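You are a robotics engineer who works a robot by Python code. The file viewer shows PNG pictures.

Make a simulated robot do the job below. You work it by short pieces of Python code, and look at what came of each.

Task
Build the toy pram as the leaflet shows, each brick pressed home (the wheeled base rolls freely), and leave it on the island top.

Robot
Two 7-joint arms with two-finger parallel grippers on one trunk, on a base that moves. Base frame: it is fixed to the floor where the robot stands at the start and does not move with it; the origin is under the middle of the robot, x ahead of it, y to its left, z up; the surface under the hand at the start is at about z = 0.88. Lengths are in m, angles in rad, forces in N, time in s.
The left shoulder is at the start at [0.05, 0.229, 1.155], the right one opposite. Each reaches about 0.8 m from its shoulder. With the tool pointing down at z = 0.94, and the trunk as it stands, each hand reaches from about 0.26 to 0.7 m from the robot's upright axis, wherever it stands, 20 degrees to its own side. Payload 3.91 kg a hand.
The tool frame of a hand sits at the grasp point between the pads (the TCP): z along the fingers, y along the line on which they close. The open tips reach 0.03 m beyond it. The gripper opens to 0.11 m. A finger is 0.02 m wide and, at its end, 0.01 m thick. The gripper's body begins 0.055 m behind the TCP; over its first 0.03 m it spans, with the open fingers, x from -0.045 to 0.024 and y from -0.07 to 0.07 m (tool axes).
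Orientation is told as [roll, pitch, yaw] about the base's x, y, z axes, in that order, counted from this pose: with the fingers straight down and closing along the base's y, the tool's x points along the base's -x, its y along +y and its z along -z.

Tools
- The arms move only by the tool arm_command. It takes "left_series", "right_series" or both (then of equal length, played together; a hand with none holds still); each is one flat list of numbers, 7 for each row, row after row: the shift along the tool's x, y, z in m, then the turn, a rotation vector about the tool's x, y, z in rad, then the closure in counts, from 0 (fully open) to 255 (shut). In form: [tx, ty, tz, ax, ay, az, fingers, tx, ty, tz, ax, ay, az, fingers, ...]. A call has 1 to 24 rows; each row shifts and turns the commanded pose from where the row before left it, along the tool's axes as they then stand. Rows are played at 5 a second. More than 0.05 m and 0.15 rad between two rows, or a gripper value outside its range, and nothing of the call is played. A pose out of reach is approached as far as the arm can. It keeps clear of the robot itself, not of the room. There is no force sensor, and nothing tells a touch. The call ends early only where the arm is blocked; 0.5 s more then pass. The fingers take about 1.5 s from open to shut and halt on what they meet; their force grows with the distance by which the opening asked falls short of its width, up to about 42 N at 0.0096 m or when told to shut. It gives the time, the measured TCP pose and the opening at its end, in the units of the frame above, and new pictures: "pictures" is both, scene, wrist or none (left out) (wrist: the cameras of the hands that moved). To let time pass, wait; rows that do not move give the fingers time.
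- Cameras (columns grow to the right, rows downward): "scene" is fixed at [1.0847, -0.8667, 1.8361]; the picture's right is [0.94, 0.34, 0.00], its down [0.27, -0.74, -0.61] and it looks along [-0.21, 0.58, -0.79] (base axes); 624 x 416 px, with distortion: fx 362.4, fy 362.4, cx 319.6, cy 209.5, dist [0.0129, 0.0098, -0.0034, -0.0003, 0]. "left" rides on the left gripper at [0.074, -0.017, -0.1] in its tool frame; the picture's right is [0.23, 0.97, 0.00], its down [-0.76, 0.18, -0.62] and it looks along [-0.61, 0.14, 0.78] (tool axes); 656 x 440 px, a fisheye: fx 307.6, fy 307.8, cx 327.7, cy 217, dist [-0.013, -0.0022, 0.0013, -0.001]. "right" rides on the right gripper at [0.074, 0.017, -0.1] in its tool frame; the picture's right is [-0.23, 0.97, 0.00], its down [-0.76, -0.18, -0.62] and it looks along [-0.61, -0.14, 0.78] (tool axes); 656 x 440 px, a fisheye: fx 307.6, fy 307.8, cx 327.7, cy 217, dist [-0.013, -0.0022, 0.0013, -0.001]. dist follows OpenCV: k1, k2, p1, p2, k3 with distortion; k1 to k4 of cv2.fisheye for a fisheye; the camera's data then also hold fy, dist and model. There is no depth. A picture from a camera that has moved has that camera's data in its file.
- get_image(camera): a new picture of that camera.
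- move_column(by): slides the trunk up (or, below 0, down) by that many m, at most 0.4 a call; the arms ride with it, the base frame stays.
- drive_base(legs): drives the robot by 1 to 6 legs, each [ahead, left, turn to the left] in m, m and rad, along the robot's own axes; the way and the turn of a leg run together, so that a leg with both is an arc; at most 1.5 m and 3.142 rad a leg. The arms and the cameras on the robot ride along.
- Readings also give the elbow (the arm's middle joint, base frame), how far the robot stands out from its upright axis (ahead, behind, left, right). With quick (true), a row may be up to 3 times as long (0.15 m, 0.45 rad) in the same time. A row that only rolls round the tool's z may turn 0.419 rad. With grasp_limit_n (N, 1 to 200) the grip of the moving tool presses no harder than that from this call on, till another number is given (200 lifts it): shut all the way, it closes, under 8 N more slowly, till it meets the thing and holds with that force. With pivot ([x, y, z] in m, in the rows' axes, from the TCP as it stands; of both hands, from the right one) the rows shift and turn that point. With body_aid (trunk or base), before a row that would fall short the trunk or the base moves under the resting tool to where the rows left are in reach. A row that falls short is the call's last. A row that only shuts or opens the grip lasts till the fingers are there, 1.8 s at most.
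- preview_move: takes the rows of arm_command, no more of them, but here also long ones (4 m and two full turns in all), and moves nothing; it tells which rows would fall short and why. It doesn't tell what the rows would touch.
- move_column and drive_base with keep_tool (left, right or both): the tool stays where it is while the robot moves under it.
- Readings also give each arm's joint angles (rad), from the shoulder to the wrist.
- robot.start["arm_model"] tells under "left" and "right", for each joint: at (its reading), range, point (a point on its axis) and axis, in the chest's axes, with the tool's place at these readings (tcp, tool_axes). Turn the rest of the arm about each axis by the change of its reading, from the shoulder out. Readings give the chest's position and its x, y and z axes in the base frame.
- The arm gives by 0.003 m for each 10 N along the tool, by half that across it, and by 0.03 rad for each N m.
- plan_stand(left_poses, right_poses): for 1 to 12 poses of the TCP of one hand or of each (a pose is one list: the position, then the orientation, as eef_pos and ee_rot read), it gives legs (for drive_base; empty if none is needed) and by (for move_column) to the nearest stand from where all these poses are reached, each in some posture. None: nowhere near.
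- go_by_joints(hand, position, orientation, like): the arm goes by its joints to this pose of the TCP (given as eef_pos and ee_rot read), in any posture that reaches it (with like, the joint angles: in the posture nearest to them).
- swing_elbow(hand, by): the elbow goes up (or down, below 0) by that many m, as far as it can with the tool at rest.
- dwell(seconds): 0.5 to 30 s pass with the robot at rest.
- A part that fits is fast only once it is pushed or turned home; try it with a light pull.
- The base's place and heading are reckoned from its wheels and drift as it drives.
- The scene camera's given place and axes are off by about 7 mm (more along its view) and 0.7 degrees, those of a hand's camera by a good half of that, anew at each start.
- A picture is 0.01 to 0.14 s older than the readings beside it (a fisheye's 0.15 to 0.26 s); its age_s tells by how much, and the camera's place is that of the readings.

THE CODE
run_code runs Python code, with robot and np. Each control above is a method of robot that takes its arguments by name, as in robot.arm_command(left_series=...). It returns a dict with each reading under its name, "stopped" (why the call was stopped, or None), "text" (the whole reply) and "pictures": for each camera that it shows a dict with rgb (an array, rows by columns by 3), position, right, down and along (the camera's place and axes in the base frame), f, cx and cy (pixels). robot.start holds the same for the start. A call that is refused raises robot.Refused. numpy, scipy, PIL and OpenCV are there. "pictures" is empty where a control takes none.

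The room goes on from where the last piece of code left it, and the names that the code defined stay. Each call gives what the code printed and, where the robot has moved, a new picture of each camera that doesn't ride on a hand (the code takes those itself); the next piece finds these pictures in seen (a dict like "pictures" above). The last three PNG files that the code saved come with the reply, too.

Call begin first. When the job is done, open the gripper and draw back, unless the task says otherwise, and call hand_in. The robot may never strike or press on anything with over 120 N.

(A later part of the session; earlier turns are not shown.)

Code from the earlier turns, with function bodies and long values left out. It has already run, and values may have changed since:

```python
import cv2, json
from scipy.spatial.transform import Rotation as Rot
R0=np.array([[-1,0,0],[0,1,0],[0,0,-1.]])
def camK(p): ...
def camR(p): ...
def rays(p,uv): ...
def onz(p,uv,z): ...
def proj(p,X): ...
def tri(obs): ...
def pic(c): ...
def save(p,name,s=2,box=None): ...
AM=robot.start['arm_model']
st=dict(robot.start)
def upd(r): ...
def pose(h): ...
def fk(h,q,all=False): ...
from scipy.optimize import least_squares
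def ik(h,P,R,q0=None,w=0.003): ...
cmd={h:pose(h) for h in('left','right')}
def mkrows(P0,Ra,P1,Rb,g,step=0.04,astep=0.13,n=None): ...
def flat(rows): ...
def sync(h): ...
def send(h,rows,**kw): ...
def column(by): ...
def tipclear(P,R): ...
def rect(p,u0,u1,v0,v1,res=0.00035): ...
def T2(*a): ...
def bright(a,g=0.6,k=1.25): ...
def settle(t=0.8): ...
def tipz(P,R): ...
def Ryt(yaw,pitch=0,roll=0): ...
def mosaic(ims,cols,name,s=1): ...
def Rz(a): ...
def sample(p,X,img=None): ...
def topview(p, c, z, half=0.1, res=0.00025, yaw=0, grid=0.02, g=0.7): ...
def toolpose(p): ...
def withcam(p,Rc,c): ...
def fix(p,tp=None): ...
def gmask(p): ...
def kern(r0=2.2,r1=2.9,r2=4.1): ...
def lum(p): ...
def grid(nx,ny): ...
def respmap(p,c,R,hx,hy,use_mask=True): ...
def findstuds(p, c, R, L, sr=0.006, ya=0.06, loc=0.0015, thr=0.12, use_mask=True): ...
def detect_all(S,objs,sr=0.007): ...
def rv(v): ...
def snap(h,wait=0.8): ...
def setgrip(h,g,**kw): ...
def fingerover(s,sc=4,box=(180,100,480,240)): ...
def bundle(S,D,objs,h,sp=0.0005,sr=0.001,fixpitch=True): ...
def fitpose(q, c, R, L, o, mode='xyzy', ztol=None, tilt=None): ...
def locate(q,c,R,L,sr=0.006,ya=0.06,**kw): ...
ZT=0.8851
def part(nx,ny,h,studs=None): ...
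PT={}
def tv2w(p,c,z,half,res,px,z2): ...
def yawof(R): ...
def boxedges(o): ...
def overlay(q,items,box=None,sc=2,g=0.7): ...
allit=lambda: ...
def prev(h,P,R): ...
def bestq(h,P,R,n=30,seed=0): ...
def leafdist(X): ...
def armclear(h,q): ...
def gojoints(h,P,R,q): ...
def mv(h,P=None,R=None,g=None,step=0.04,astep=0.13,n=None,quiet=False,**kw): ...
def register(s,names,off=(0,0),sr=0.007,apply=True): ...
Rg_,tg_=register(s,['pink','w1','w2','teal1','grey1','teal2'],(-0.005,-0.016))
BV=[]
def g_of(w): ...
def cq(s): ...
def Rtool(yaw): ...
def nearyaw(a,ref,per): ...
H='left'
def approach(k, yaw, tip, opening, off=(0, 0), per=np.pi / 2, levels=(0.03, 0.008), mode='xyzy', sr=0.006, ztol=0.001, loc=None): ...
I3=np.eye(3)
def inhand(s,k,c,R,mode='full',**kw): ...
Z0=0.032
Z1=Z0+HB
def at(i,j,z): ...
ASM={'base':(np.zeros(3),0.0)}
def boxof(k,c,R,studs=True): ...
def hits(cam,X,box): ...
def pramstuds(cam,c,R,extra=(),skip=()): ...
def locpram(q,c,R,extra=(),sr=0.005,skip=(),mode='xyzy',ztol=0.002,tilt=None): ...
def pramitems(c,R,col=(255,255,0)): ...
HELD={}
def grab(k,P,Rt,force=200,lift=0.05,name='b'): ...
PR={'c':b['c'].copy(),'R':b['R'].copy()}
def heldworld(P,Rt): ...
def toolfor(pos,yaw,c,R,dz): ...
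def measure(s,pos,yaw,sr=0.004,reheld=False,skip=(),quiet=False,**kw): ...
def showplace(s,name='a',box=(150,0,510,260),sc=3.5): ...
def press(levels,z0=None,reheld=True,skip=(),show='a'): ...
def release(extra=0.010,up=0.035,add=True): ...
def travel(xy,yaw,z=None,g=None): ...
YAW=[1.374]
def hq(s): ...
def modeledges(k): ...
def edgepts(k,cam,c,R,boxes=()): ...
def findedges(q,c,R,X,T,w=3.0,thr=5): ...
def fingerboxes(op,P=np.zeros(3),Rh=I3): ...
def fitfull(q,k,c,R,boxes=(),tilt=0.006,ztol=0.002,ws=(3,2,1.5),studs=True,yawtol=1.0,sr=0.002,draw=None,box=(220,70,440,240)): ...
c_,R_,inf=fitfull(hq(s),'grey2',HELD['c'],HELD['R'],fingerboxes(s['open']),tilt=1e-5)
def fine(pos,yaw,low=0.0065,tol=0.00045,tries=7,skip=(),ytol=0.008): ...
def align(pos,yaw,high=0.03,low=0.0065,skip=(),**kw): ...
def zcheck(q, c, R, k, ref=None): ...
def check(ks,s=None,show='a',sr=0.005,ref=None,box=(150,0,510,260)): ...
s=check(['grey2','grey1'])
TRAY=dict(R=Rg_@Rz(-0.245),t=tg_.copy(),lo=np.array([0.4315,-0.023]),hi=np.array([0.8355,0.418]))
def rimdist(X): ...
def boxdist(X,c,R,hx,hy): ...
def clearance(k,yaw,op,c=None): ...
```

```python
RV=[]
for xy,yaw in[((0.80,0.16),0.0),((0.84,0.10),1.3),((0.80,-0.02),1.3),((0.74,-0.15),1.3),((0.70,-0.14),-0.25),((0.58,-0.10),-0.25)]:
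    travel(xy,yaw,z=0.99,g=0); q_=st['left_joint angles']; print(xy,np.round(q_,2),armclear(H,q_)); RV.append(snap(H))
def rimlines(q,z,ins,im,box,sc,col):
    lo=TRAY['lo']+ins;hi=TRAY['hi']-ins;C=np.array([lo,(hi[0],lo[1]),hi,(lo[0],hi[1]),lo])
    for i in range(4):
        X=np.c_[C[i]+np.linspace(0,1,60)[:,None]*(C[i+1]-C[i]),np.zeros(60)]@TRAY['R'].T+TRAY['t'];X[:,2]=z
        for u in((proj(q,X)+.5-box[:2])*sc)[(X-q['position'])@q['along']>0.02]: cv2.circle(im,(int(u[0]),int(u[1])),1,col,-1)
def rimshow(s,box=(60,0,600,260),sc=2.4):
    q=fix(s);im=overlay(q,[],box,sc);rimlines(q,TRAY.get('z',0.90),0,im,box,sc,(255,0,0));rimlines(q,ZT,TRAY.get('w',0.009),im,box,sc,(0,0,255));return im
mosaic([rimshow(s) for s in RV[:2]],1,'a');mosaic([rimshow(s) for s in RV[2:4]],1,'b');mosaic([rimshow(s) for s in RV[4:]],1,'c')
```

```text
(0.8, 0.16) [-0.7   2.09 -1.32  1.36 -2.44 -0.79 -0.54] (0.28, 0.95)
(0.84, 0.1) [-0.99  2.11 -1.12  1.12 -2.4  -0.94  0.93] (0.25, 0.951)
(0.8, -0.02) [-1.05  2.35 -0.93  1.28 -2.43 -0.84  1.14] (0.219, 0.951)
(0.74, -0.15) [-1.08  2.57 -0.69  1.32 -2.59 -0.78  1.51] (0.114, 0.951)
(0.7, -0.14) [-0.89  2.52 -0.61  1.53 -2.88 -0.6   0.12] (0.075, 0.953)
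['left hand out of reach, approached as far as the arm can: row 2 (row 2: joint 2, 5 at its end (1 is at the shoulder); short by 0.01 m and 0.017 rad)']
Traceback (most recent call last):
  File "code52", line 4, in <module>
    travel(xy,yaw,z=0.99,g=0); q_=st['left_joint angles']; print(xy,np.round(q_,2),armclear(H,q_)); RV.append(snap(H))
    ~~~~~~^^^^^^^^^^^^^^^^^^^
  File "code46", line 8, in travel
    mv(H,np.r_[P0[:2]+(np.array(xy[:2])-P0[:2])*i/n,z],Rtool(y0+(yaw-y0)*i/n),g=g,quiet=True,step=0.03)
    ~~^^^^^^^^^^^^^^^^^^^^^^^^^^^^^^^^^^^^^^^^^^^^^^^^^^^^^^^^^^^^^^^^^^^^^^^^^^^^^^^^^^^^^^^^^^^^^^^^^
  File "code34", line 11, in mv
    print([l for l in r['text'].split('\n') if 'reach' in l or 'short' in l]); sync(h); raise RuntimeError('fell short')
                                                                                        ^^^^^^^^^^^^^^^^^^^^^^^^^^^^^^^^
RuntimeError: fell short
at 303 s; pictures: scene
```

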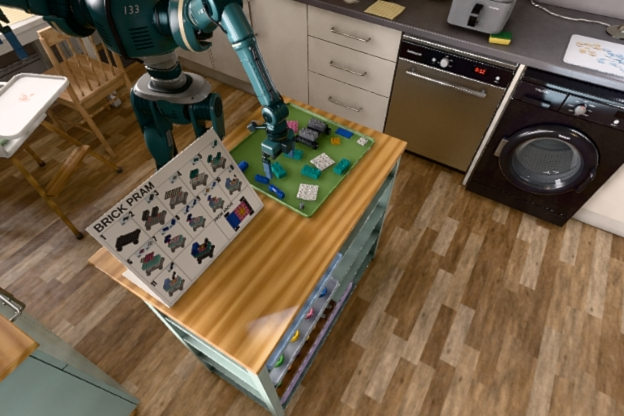

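```python
print(st['left_joint angles'],pose(H)[0],st['left_elbow'])
def rimlines(q,z,ins,im,box,sc,col):
    lo=TRAY['lo']+ins;hi=TRAY['hi']-ins;C=np.array([lo,(hi[0],lo[1]),hi,(lo[0],hi[1]),lo])
    for i in range(4):
        X=np.c_[C[i]+np.linspace(0,1,60)[:,None]*(C[i+1]-C[i]),np.zeros(60)]@TRAY['R'].T+TRAY['t'];X[:,2]=z
        for u in((proj(q,X)+.5-box[:2])*sc)[(X-q['position'])@q['along']>0.02]: cv2.circle(im,(int(u[0]),int(u[1])),1,col,-1)
def rimshow(s,box=(60,0,600,260),sc=2.4):
    q=fix(s);im=overlay(q,[],box,sc);rimlines(q,TRAY.get('z',0.90),0,im,box,sc,(255,0,0));rimlines(q,ZT,TRAY.get('w',0.009),im,box,sc,(0,0,255));return im
RV.append(snap(H))
mosaic([rimshow(s) for s in RV[:2]],1,'a');mosaic([rimshow(s) for s in RV[2:4]],1,'b');mosaic([rimshow(s) for s in RV[4:]],1,'c')
def prefq(h,P,R,pref=(0.9,1.9,-1.5,1.6,-1.4,1.0,0)):
    rg=np.array(AM[h]['range']);out=[];pref=np.array(pref,float)
    def f(q):
        p,r=fk(h,q); m=(2*q-rg.sum(1))/(rg[:,1]-rg[:,0])
        return np.r_[(p-P)*100,30*Rot.from_matrix(r@R.T).as_rotvec(),m**5*np.array([1,1,1,.3,1,1,1]),(q-pref)*np.array([.5,0,.3,0,.1,.3,0])]
    for q7 in(-2,0,2):
        q0=pref.copy();q0[6]=q7;s=least_squares(f,q0,bounds=(rg[:,0]+.02,rg[:,1]-.02),max_nfev=80)
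        if np.linalg.norm(s.fun[:6])<0.25: out.append((s.cost,s.x))
    return min(out,key=lambda a:a[0])[1] if out else None
def pathcheck(h,qg):
    q0=np.array(st[h+'_joint angles']);C=[armclear(h,q0+(qg-q0)*t) for t in np.linspace(0,1,15)];return min(c[0] for c in C),min(c[1] for c in C)
Pg=np.array([0.72,0.0,1.10]);qg=prefq(H,Pg,Rtool(0.8));print(qg,pathcheck(H,qg))
```

```text
[-0.817, 2.562, -0.623, 1.721, -2.859, -0.48, 0.106] [ 0.6617 -0.1266  0.9859] [0.5186, -0.0653, 1.4312]
[ 0.8851  2.1113 -1.2007  1.7554 -1.276   1.2846 -1.2554] (0.056, 0.951)
at 303 s; pictures: scene, a.png, b.png, c.png
```

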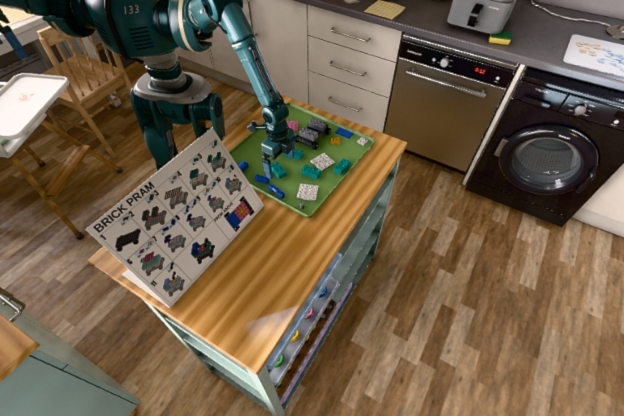

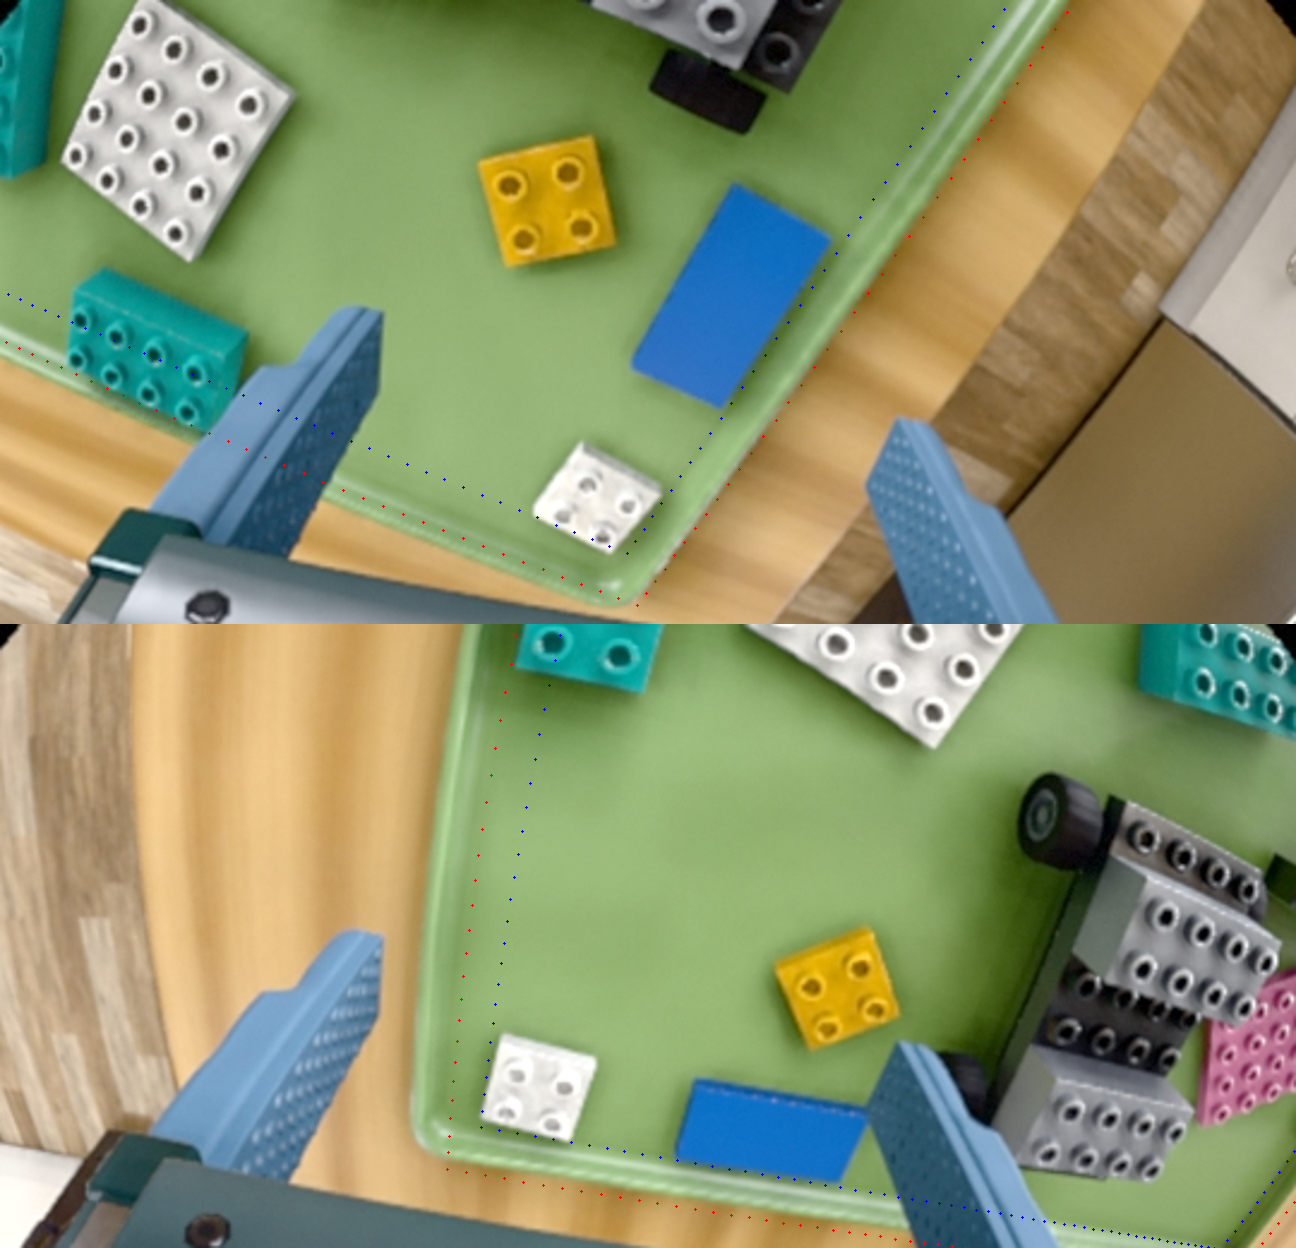

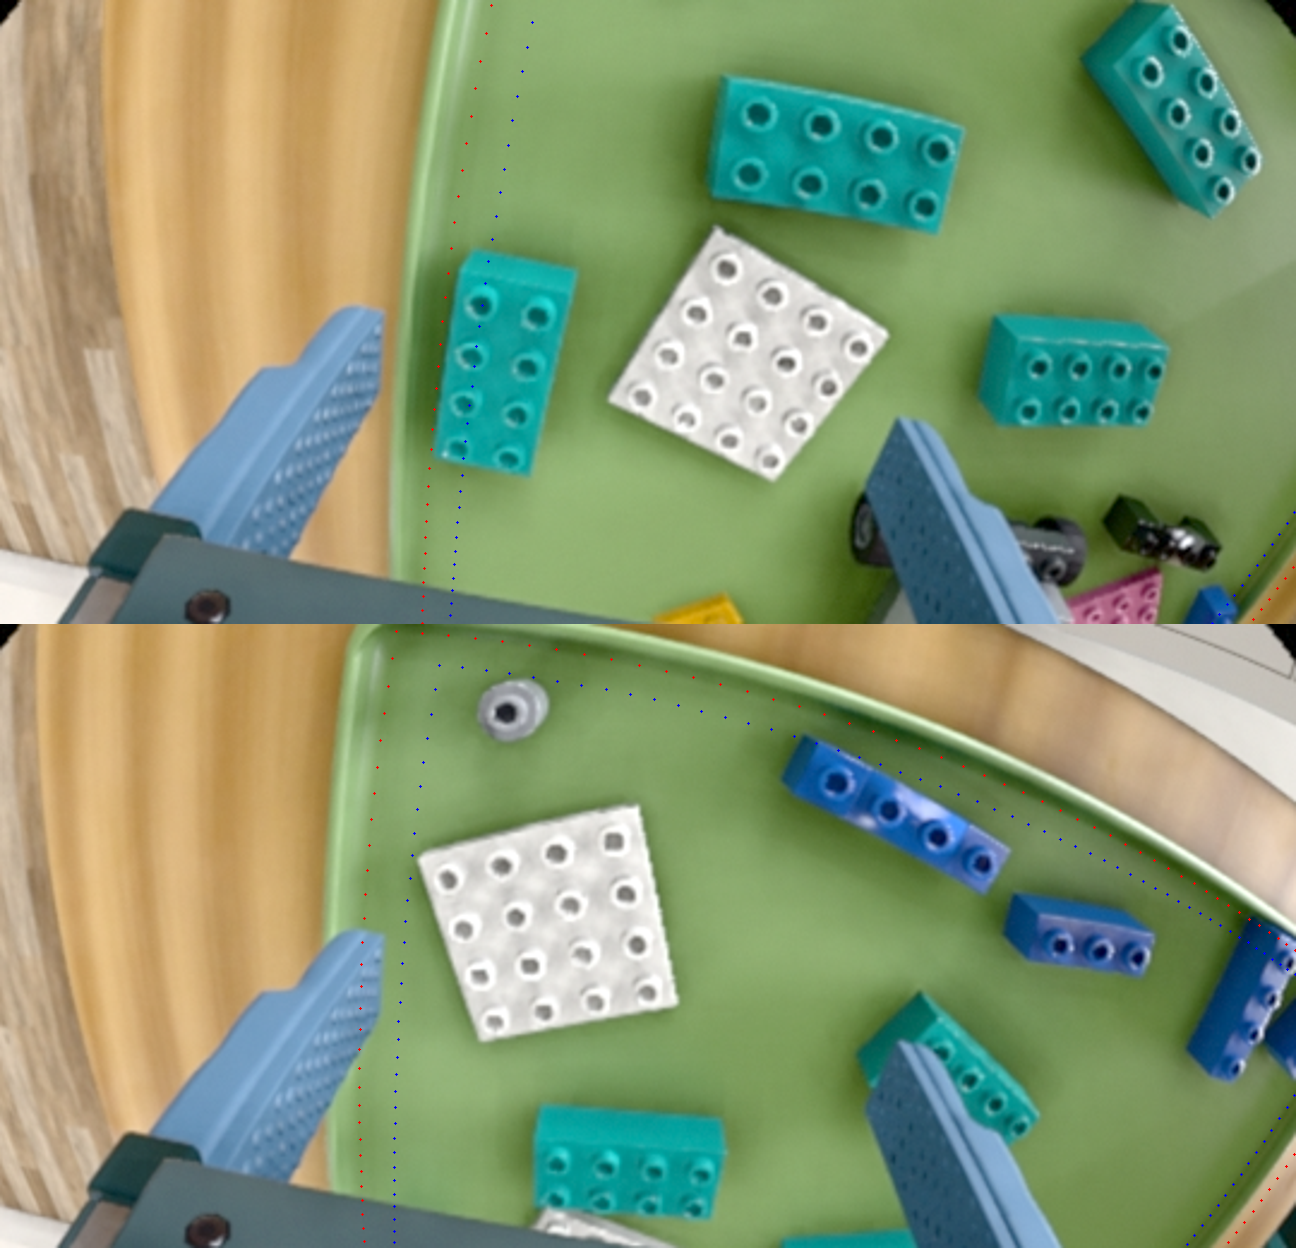

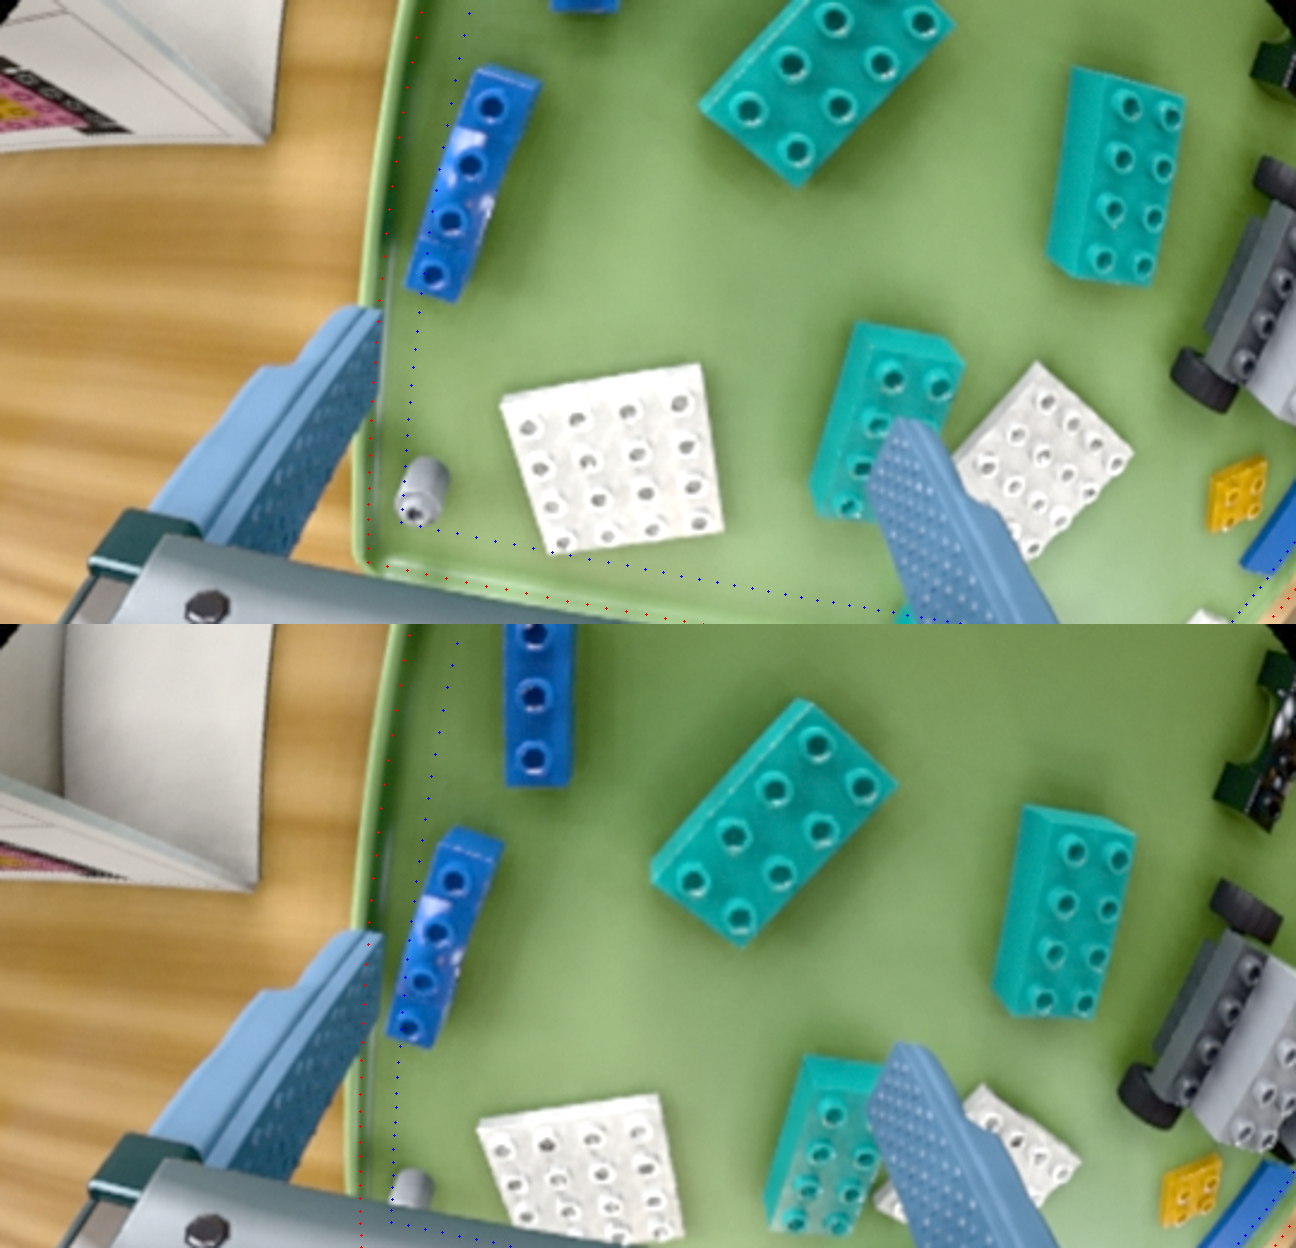

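```python
def rimfit(S,it=3):
    x=np.r_[TRAY['lo'],TRAY['hi'],0.0,TRAY.get('z',0.897)]; Rb=TRAY['R'].copy(); cen=np.r_[(TRAY['lo']+TRAY['hi'])/2,0]
    def pts(x,side,t):
        lo,hi=x[:2],x[2:4];C=np.array([lo,(hi[0],lo[1]),hi,(lo[0],hi[1]),lo])
        X=np.c_[C[side]+t[:,None]*(C[side+1]-C[side]),np.zeros(len(t))];X=((X-cen)@Rz(x[4]).T+cen)@Rb.T+TRAY['t'];X[:,2]=x[5];return X
    for w in (20,6,4):
        O=[]
        for s in S:
            q=fix(s);a=q['rgb'].astype(np.float32);gr=(a[...,1]-a[...,0])/(a.sum(2)+30);cl=(q['position']-TRAY['t'])@Rb
            for side in range(4):
                inside=[cl[1]-x[1],x[2]-cl[0],x[3]-cl[1],cl[0]-x[0]][side]
                if inside<0.0: continue
                t=np.linspace(.06,.94,40);X=pts(x,side,t);u=proj(q,X);tt=proj(q,pts(x,side,t+.001))-u;tt/=np.linalg.norm(tt,axis=1)[:,None];n=np.c_[-tt[:,1],tt[:,0]]
                Xc=X+((pts(x,0,np.array([.5]))+pts(x,2,np.array([.5])))/2-X)*0.01;n*=-np.sign(((proj(q,Xc)-u)*n).sum(1))[:,None]
                ks=np.arange(-w,w+.1,.5)
                for i in range(len(t)):
                    G=(u[i]+n[i]*ks[:,None]).astype(np.float32)
                    if (X[i]-q['position'])@q['along']<0.03 or G.min()<3 or G[:,0].max()>652 or G[:,1].max()>436 or gmask(q)[G[:,1].astype(int),G[:,0].astype(int)].min()==0: continue
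                    pr=cv2.remap(gr,G[None,:,0],G[None,:,1],cv2.INTER_LINEAR)[0]
                    if pr[-1]>-0.04 or pr[0]<0.03: continue
                    j=np.where(pr>-0.005)[0].max();O.append((q,side,t[i],G[j]+n[i]*.25,n[i]))
        f=lambda x:np.array([(proj(q,pts(x,sd,np.array([t])))[0]-u)@n for q,sd,t,u,n in O])
        r=least_squares(f,x,x_scale=.001,loss='soft_l1');x=r.x;print(x,len(O),np.median(abs(r.fun)).round(2),np.bincount([o[1] for o in O]))
    Rn=Rb@Rz(x[4]);TRAY.update(t=TRAY['t']+Rb@cen-Rn@cen,R=Rn,lo=x[:2],hi=x[2:4],z=x[5])
rimfit(RV+BV); print(TRAY['hi']-TRAY['lo'])
mosaic([rimshow(s) for s in (RV[1],RV[3])],1,'a');mosaic([rimshow(s) for s in (RV[5],BV[0])],1,'b')
```

```text
[ 0.4313 -0.0314  0.8497  0.419   0.0012  0.8942] 166 0.3 [29 40 42 55]
[ 0.4307 -0.0317  0.8503  0.4192  0.0018  0.8936] 296 0.41 [58 68 84 86]
[ 0.4307 -0.0317  0.8503  0.4191  0.0021  0.8937] 305 0.28 [60 71 88 86]
[0.4196 0.4508]
at 303 s; pictures: a.png, b.png
```

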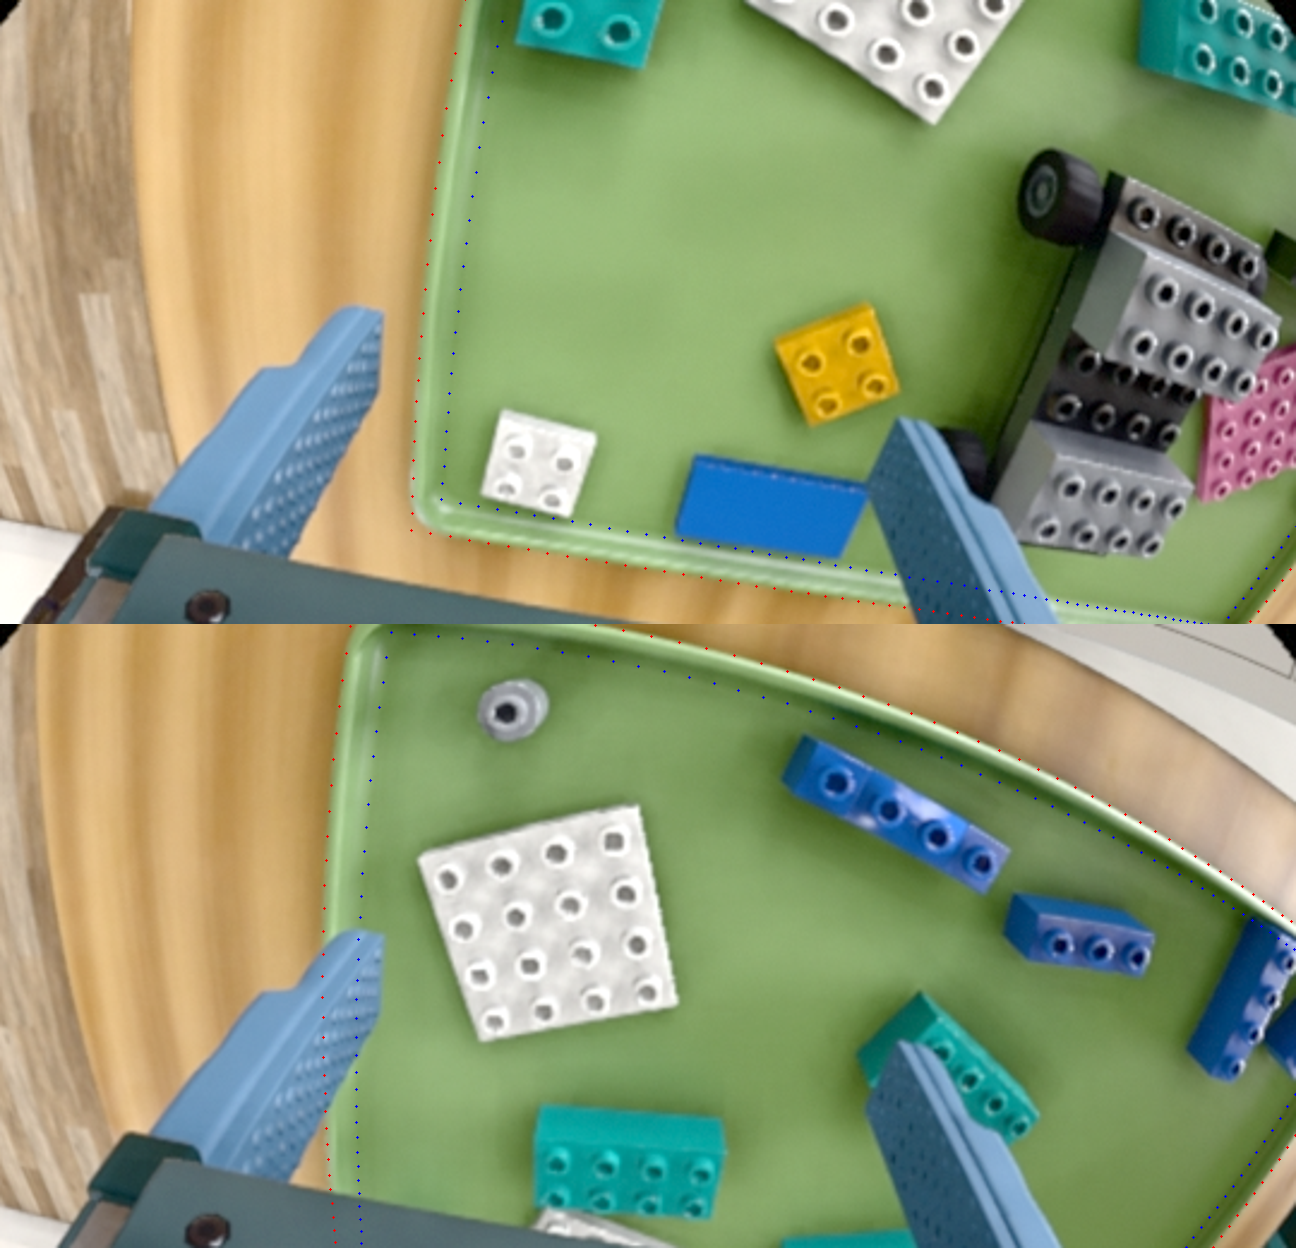

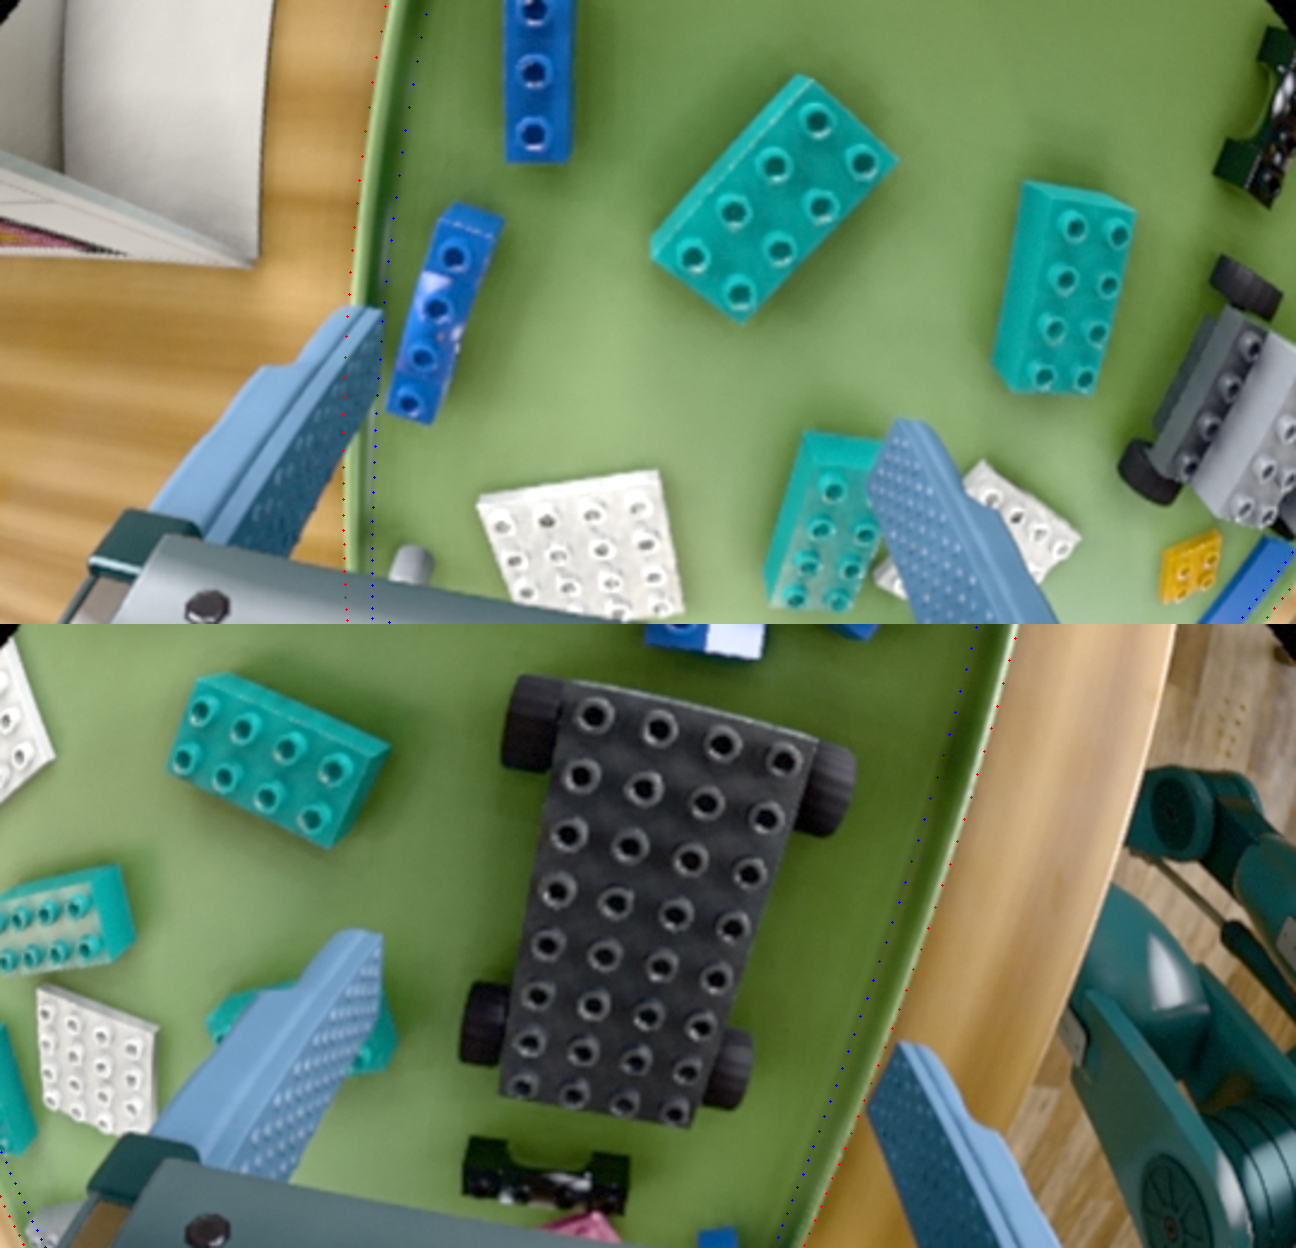

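```python
for k,o in PT.items():
    if k in ASM: continue
    y=yawof(o['R']); print(k,np.round(o['c'][:2],3),'across(y) yaw %.2f'%y,clearance(k,y,o['ny']*.016+.008),'| along(x) yaw %.2f'%(y+np.pi/2),clearance(k,y+np.pi/2,o['nx']*.016+.008))
YAW[0]=-0.25
travel((0.72,-0.02),0.3,z=1.10)
def repose(P,yaw,pref=None):
    P=np.array(P,float);qg=prefq(H,P,Rtool(yaw)) if pref is None else prefq(H,P,Rtool(yaw),pref);pc=pathcheck(H,qg);print('repose',np.round(qg,2),pc)
    top=ZT+max(p[2]+PT[k]['h'] for k,(p,y) in ASM.items())
    assert pc[0]>0.04 and pc[1]>top+0.035
    gojoints(H,P,Rtool(yaw),qg);YAW[0]=yaw;print(st['left_joint angles'])
repose((0.76,0.0,1.10),1.0)
P,Rt=approach('w1',1.02,0.0010,0.073,levels=(0.025,0.008)); print(st['left_joint angles'])
```

```text
teal1 [0.654 0.003] across(y) yaw 0.03 ('pram', np.float64(25.5)) | along(x) yaw 1.60 ('w1', np.float64(21.1))
teal2 [ 0.632 -0.093] across(y) yaw -0.67 ('b13b', np.float64(20.7)) | along(x) yaw 0.90 ('b13b', np.float64(40.5))
teal3 [ 0.746 -0.064] across(y) yaw -0.15 ('w1', np.float64(4.1)) | along(x) yaw 1.42 ('w1', np.float64(20.2))
teal4 [ 0.843 -0.001] across(y) yaw 1.27 ('rim', np.float64(-9.1)) | along(x) yaw 2.84 ('rim', np.float64(11.0))
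pink [0.581 0.146] across(y) yaw 0.36 ('karch', np.float64(12.3)) | along(x) yaw 1.93 ('b12', np.float64(12.5))
w1 [0.767 0.005] across(y) yaw -0.55 ('teal3', np.float64(6.7)) | along(x) yaw 1.02 ('teal4', np.float64(9.0))
w2 [ 0.763 -0.15 ] across(y) yaw 0.15 ('r2', np.float64(9.4)) | along(x) yaw 1.72 ('rim', np.float64(12.6))
w22 [0.877 0.16 ] across(y) yaw -0.33 ('rim', np.float64(-8.5)) | along(x) yaw 1.24 ('rim', np.float64(-0.4))
yellow [0.779 0.127] across(y) yaw 0.41 ('tile', np.float64(9.6)) | along(x) yaw 1.98 ('pram', np.float64(6.0))
tile [0.797 0.182] across(y) yaw -0.23 ('rim', np.float64(-8.0)) | along(x) yaw 1.34 ('pram', np.float64(7.7))
b12 [0.512 0.14 ] across(y) yaw 1.65 ('rim', np.float64(-4.2)) | along(x) yaw 3.22 ('rim', np.float64(1.2))
b13a [ 0.455 -0.126] across(y) yaw 0.95 ('slope', np.float64(1.7)) | along(x) yaw 2.52 ('rim', np.float64(-19.1))
b13b [ 0.596 -0.152] across(y) yaw -0.05 ('rim', np.float64(8.3)) | along(x) yaw 1.53 ('barch', np.float64(3.4))
barch [ 0.664 -0.186] across(y) yaw -0.43 ('rim', np.float64(-6.9)) | along(x) yaw 1.14 ('rim', np.float64(0.1))
karch [0.576 0.08 ] across(y) yaw -0.30 ('pink', np.float64(3.0)) | along(x) yaw 1.27 ('pram', np.float64(5.7))
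slope [ 0.498 -0.131] across(y) yaw -1.78 ('b13a', np.float64(-3.1)) | along(x) yaw -0.21 ('rim', np.float64(-19.9))
r1 [0.511 0.187] across(y) yaw -0.02 ('rim', np.float64(-7.5)) | along(x) yaw 1.55 ('rim', np.float64(-17.3))
r2 [ 0.767 -0.217] across(y) yaw -0.02 ('rim', np.float64(-9.4)) | along(x) yaw 1.55 ('rim', np.float64(0.5))
['left hand out of reach, approached as far as the arm can: row 1 (row 1: joint 2, 5 at its end (1 is at the shoulder); short by 0.019 m and 0.0 rad)']
Traceback (most recent call last):
  File "code55", line 6, in <module>
    travel((0.72,-0.02),0.3,z=1.10)
    ~~~~~~^^^^^^^^^^^^^^^^^^^^^^^^^
  File "code46", line 4, in travel
    if z>P0[2]+0.002: mv(H,np.r_[P0[:2],z],quiet=True,step=0.025)
                      ~~^^^^^^^^^^^^^^^^^^^^^^^^^^^^^^^^^^^^^^^^^
  File "code34", line 11, in mv
    print([l for l in r['text'].split('\n') if 'reach' in l or 'short' in l]); sync(h); raise RuntimeError('fell short')
                                                                                        ^^^^^^^^^^^^^^^^^^^^^^^^^^^^^^^^
RuntimeError: fell short
at 304 s; pictures: scene
```

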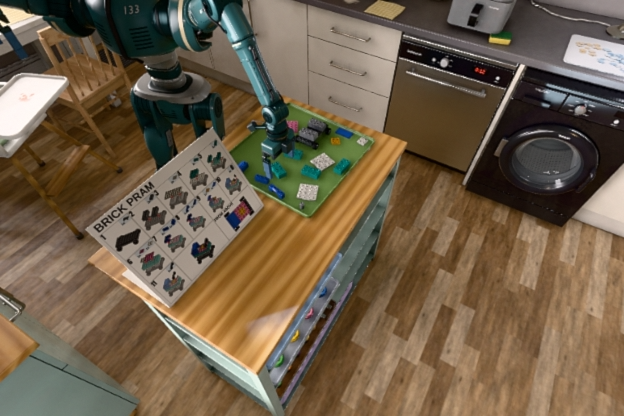

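```python
def repose(P,yaw,pref=None):
    P=np.array(P,float);qg=prefq(H,P,Rtool(yaw)) if pref is None else prefq(H,P,Rtool(yaw),pref);pc=pathcheck(H,qg);print('repose',np.round(qg,2),pc)
    top=ZT+max(p[2]+PT[k]['h'] for k,(p,y) in ASM.items())
    assert pc[0]>0.04 and pc[1]>top+0.035
    gojoints(H,P,Rtool(yaw),qg);YAW[0]=yaw;print(st['left_joint angles'])
print(prev(H,[0.76,-0.03,1.0],Rtool(0.0)))
mv(H,[0.76,-0.03,1.0],Rtool(0.0)); print(st['left_joint angles'])
mv(H,[0.78,0.0,1.06],Rtool(0.3)); print(st['left_joint angles'])
repose((0.77,0.0,1.08),1.0)
P,Rt=approach('w1',1.02,0.0010,0.073,levels=(0.025,0.008)); print(st['left_joint angles'])
```

```text
every row is in reach
left at [ 0.7639 -0.0283  1.0032] err mm [3.9 1.7 3.2] rot err [-0.004  0.001  0.   ] open 0.1095
[-0.787, 2.374, -0.909, 1.482, -2.714, -0.689, -0.017]
left at [0.7814 0.0008 1.0625] err mm [1.4 0.8 2.5] rot err [-0.006 -0.003 -0.001] open 0.1095
[-0.705, 2.445, -1.108, 1.473, -2.625, -0.843, 0.162]
repose [ 0.85  2.   -1.22  1.52 -1.26  1.27 -1.19] (0.24, 1.026)
[0.777, 2.011, -1.185, 1.522, -1.225, 1.248, -1.203]
w1 dz 0.034 corr mm [ 1.7  0.4 -0.7] yaw 0.003 n 16 px 0.15
w1 dz 0.008 corr mm [-1.2 -0.7  1.2] yaw 0.002 n 16 px 0.16
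[0.717, 1.778, -1.51, 1.398, -1.201, 0.852, -1.22]
at 314 s; pictures: scene, a.png
```

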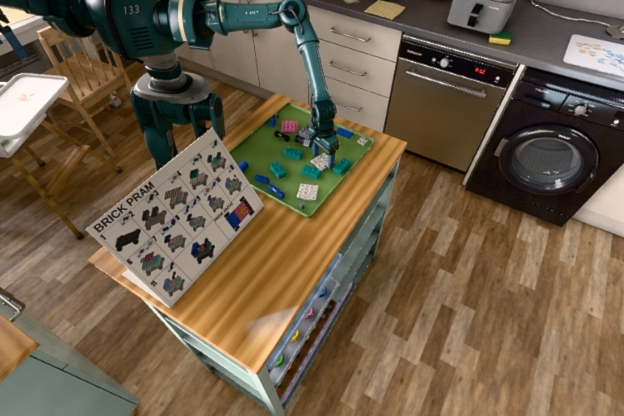

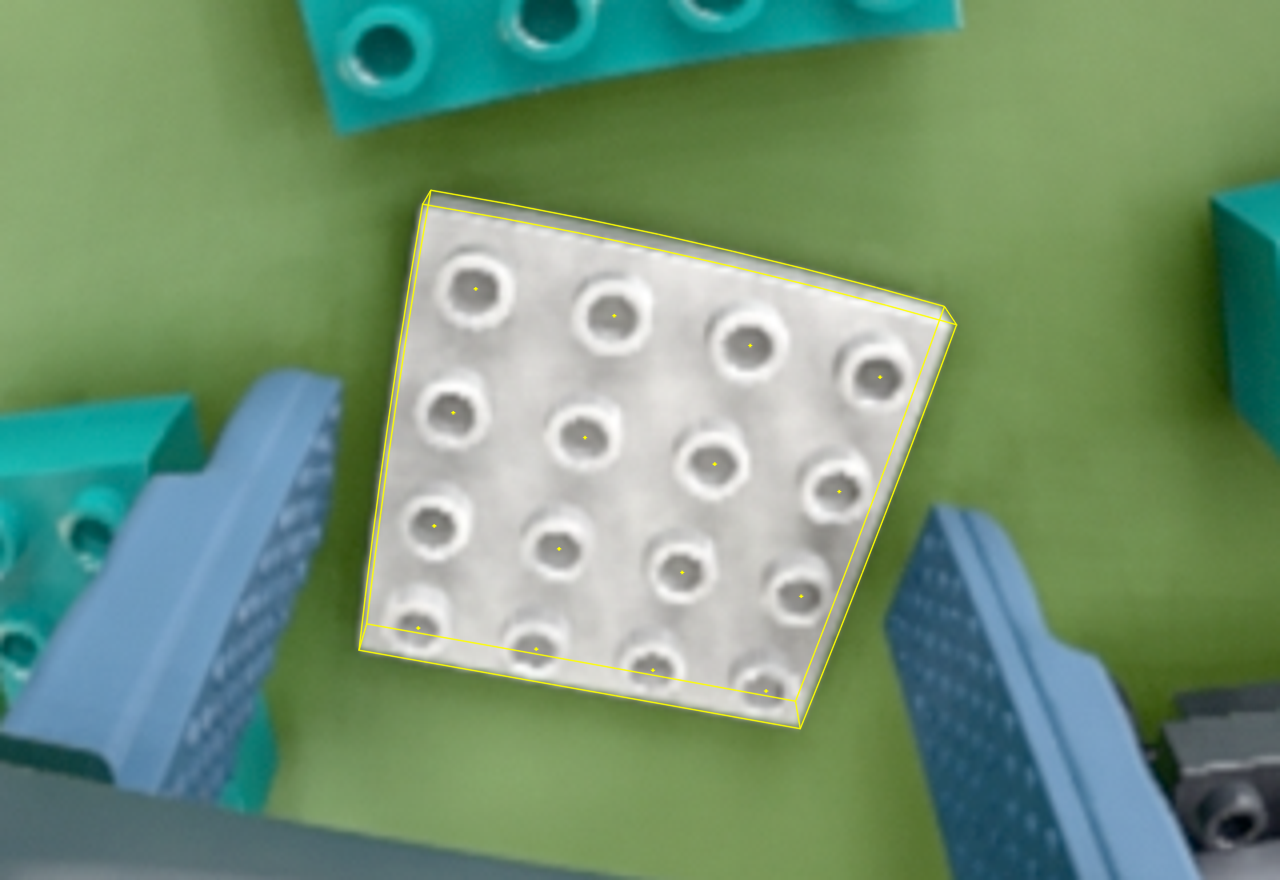

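```python
def grab(k,P,Rt,force=200,lift=0.05,name='b',tip=None,ttol=0.0006,loc=None):
    o=PT[k]; P=P.copy(); Rh=Rt@R0.T; c=Rh.T@(o['c_cmd']-P); R=Rz(np.round(yawof(Rh.T@o['R_cmd'])/(np.pi/2))*np.pi/2) if k not in('r1','r2') else I3.copy()
    mv(H,P,Rt,step=0.003,quiet=True); zexp=c[2]
    if tip is not None:
        for t in range(4):
            s=snap(H,0.6); res=loc(hq(s),c,R) if loc else locate(hq(s),c,R,o['L'],sr=0.003,ya=0.03,mode='xyzy',ztol=0.001)
            c=res[0]; th=-c[2]-0.03; print('before closing',np.round(c*1000,2),'tips over underside',round(th*1000,2))
            if abs(th-tip)<ttol or t==3: break
            P[2]+=(tip-th)*1.1; mv(H,P,Rt,quiet=True)
        c[1]=0.0002
    setgrip(H,255,grasp_limit_n=force); print('opening',st[H+'_opening'])
    mv(H,P+[0,0,0.01],Rt,step=0.005,quiet=True); mv(H,P+[0,0,lift],Rt,step=0.02,quiet=True)
    s=snap(H,0.5); HELD.clear(); HELD.update(k=k,c=c,R=R)
    if len(o['L']):
        if len(o['L'])>=8: inhand(s,k,c,R,'full',sr=0.003)
        res=inhand(s,k,c,R,'xyzy',sr=0.003,ztol=0.001)
        if res: HELD.update(c=res[0],R=res[1])
    print('opening',s['open'],'expected',np.round(c*1000,1))
    save(overlay(hq(s),[(o,HELD['c'],HELD['R'],(255,255,0))],(200,60,460,250),4),name,1)
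    return s
s=grab('w1',P,Rt,tip=0.001)
travel(PR['c']+PR['R']@at(6,2,0),1.37)
s=align(at(6,2,Z1),nearyaw(0,yawof(HELD['R']),np.pi/2))
```

```text
before closing [ -0.09  -0.12 -30.77] tips over underside 0.77
opening 0.0626
in hand w1 [ -0.13   0.15 -30.79] rot [-0.0082 -0.0011 -0.0077] 16 0.13
in hand w1 [ -0.13   0.22 -30.79] rot [-0.    -0.    -0.006] 16 0.19
opening 0.0626 expected [ -0.1   0.2 -30.8]
err i,j,z mm [ 1.32 -1.36 31.93] yaw -0.0004 n 15 px 0.17 pram [688.1 120.2 885. ] 1.368 slip [ 0.17  0.12 -0.19] n 16
err i,j,z mm [-0.44  0.95 14.24] yaw -0.0012 n 11 px 0.2 pram [689.1 120.4 885.2] 1.369 
err i,j,z mm [-0.37  0.86  6.54] yaw 0.0015 n 8 px 0.06 pram [690.  120.6 885.2] 1.368 
err i,j,z mm [ 0.39 -0.48  6.91] yaw -0.0011 n 10 px 0.31 pram [689.2 120.2 884.8] 1.369 
err i,j,z mm [ 0.4  -1.15  6.19] yaw -0.0024 n 11 px 0.27 pram [688.4 120.2 885.3] 1.371 
err i,j,z mm [-0.1   0.18  6.02] yaw 0.001 n 8 px 0.09 pram [689.3 120.4 885.6] 1.368 
[0.829, 2.251, -1.815, 1.838, -1.197, 0.681, -1.004]
at 335 s; pictures: scene, b.png, a.png
```

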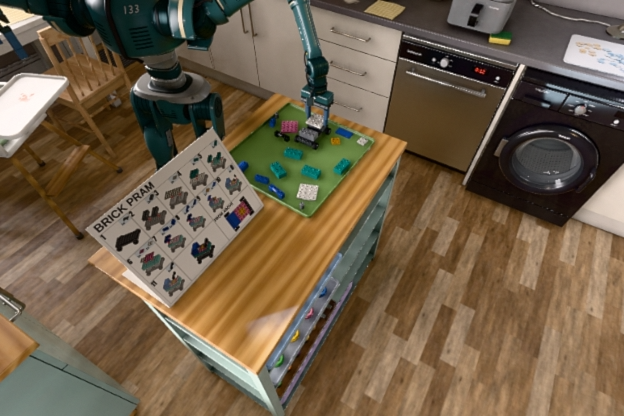

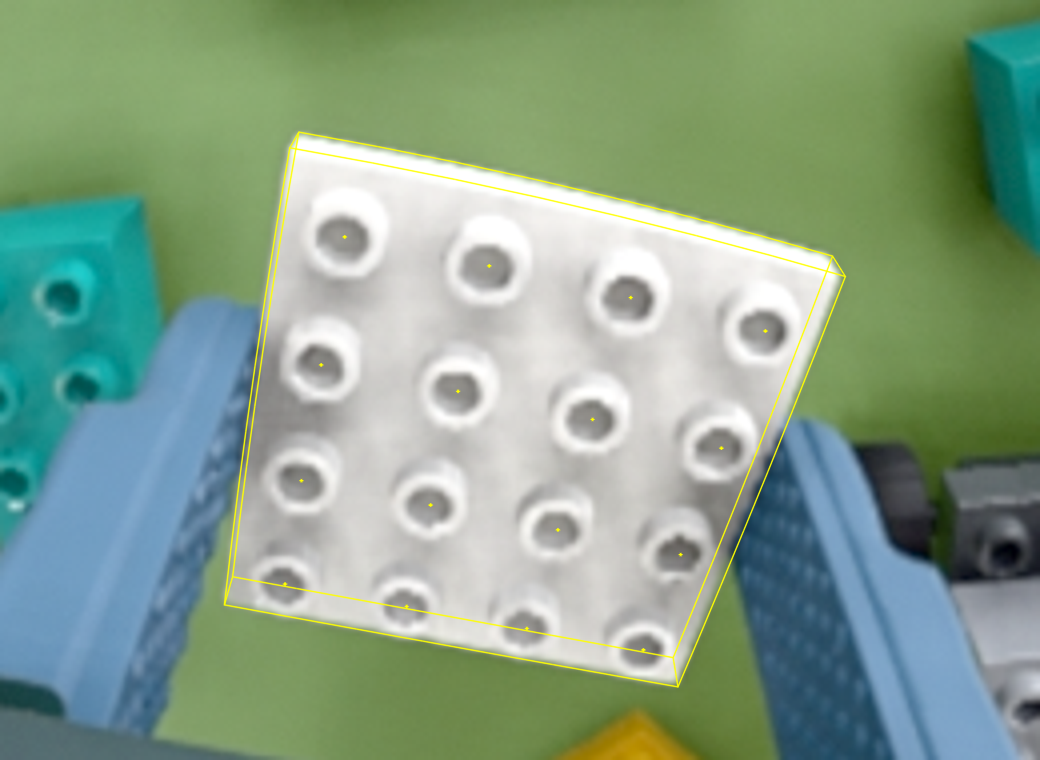

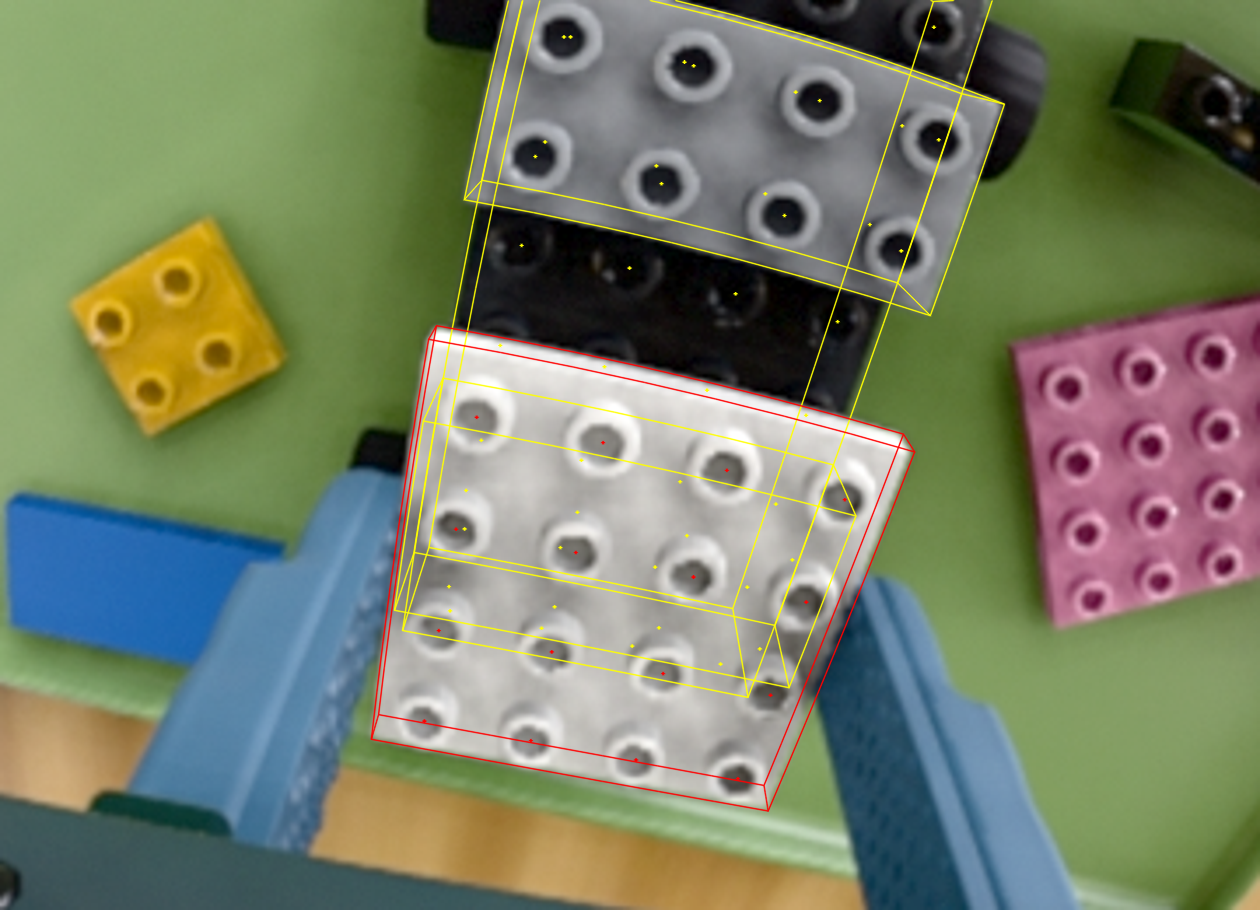

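```python
s=press([3.5,2,0,-3,-6,-8,-10,-12,-14],z0=HELD['e'][2])
```

```text
cmd 3.5: err i,j,z mm [-0.38 -0.03  4.18] yaw -0.0013 n 8 px 0.04 pram [689.2 120.7 884.9] 1.37 slip [ 0.14  0.12 -0.16] n 16
cmd 2: err i,j,z mm [-0.37 -0.01  3.77] yaw -0.0008 n 8 px 0.06 pram [689.3 120.7 883.8] 1.37 slip [ 0.14  0.12 -0.17] n 16
cmd 0: err i,j,z mm [-0.37 -0.08  3.51] yaw -0.0013 n 8 px 0.08 pram [689.2 120.7 882.1] 1.371 slip [ 0.14  0.12 -0.17] n 16
cmd -3: err i,j,z mm [-0.36 -0.04  3.32] yaw -0.0008 n 8 px 0.07 pram [689.2 120.7 879.3] 1.37 slip [ 0.14  0.12 -0.16] n 16
cmd -6: err i,j,z mm [-0.34 -0.07  0.43] yaw -0.0007 n 8 px 0.11 pram [689.2 120.7 879.2] 1.37 slip [ 0.13  0.11 -0.14] n 16
cmd -8: err i,j,z mm [-0.34 -0.02  0.25] yaw -0.0002 n 8 px 0.09 pram [689.2 120.7 877.3] 1.369 slip [ 0.15  0.12 -0.17] n 16
cmd -10: err i,j,z mm [-0.34 -0.01 -0.08] yaw -0.0002 n 8 px 0.09 pram [689.2 120.7 875.7] 1.369 slip [ 0.14  0.12 -0.16] n 16
cmd -12: err i,j,z mm [-0.35 -0.01 -0.09] yaw -0.0002 n 8 px 0.1 pram [689.2 120.7 873.7] 1.369 slip [ 0.11  0.1  -0.02] n 16
cmd -14: err i,j,z mm [-0.35 -0.02 -0.14] yaw -0.0002 n 8 px 0.12 pram [689.2 120.7 871.7] 1.369 slip [0.07 0.09 0.12] n 15
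at 345 s; pictures: scene, a.png
```

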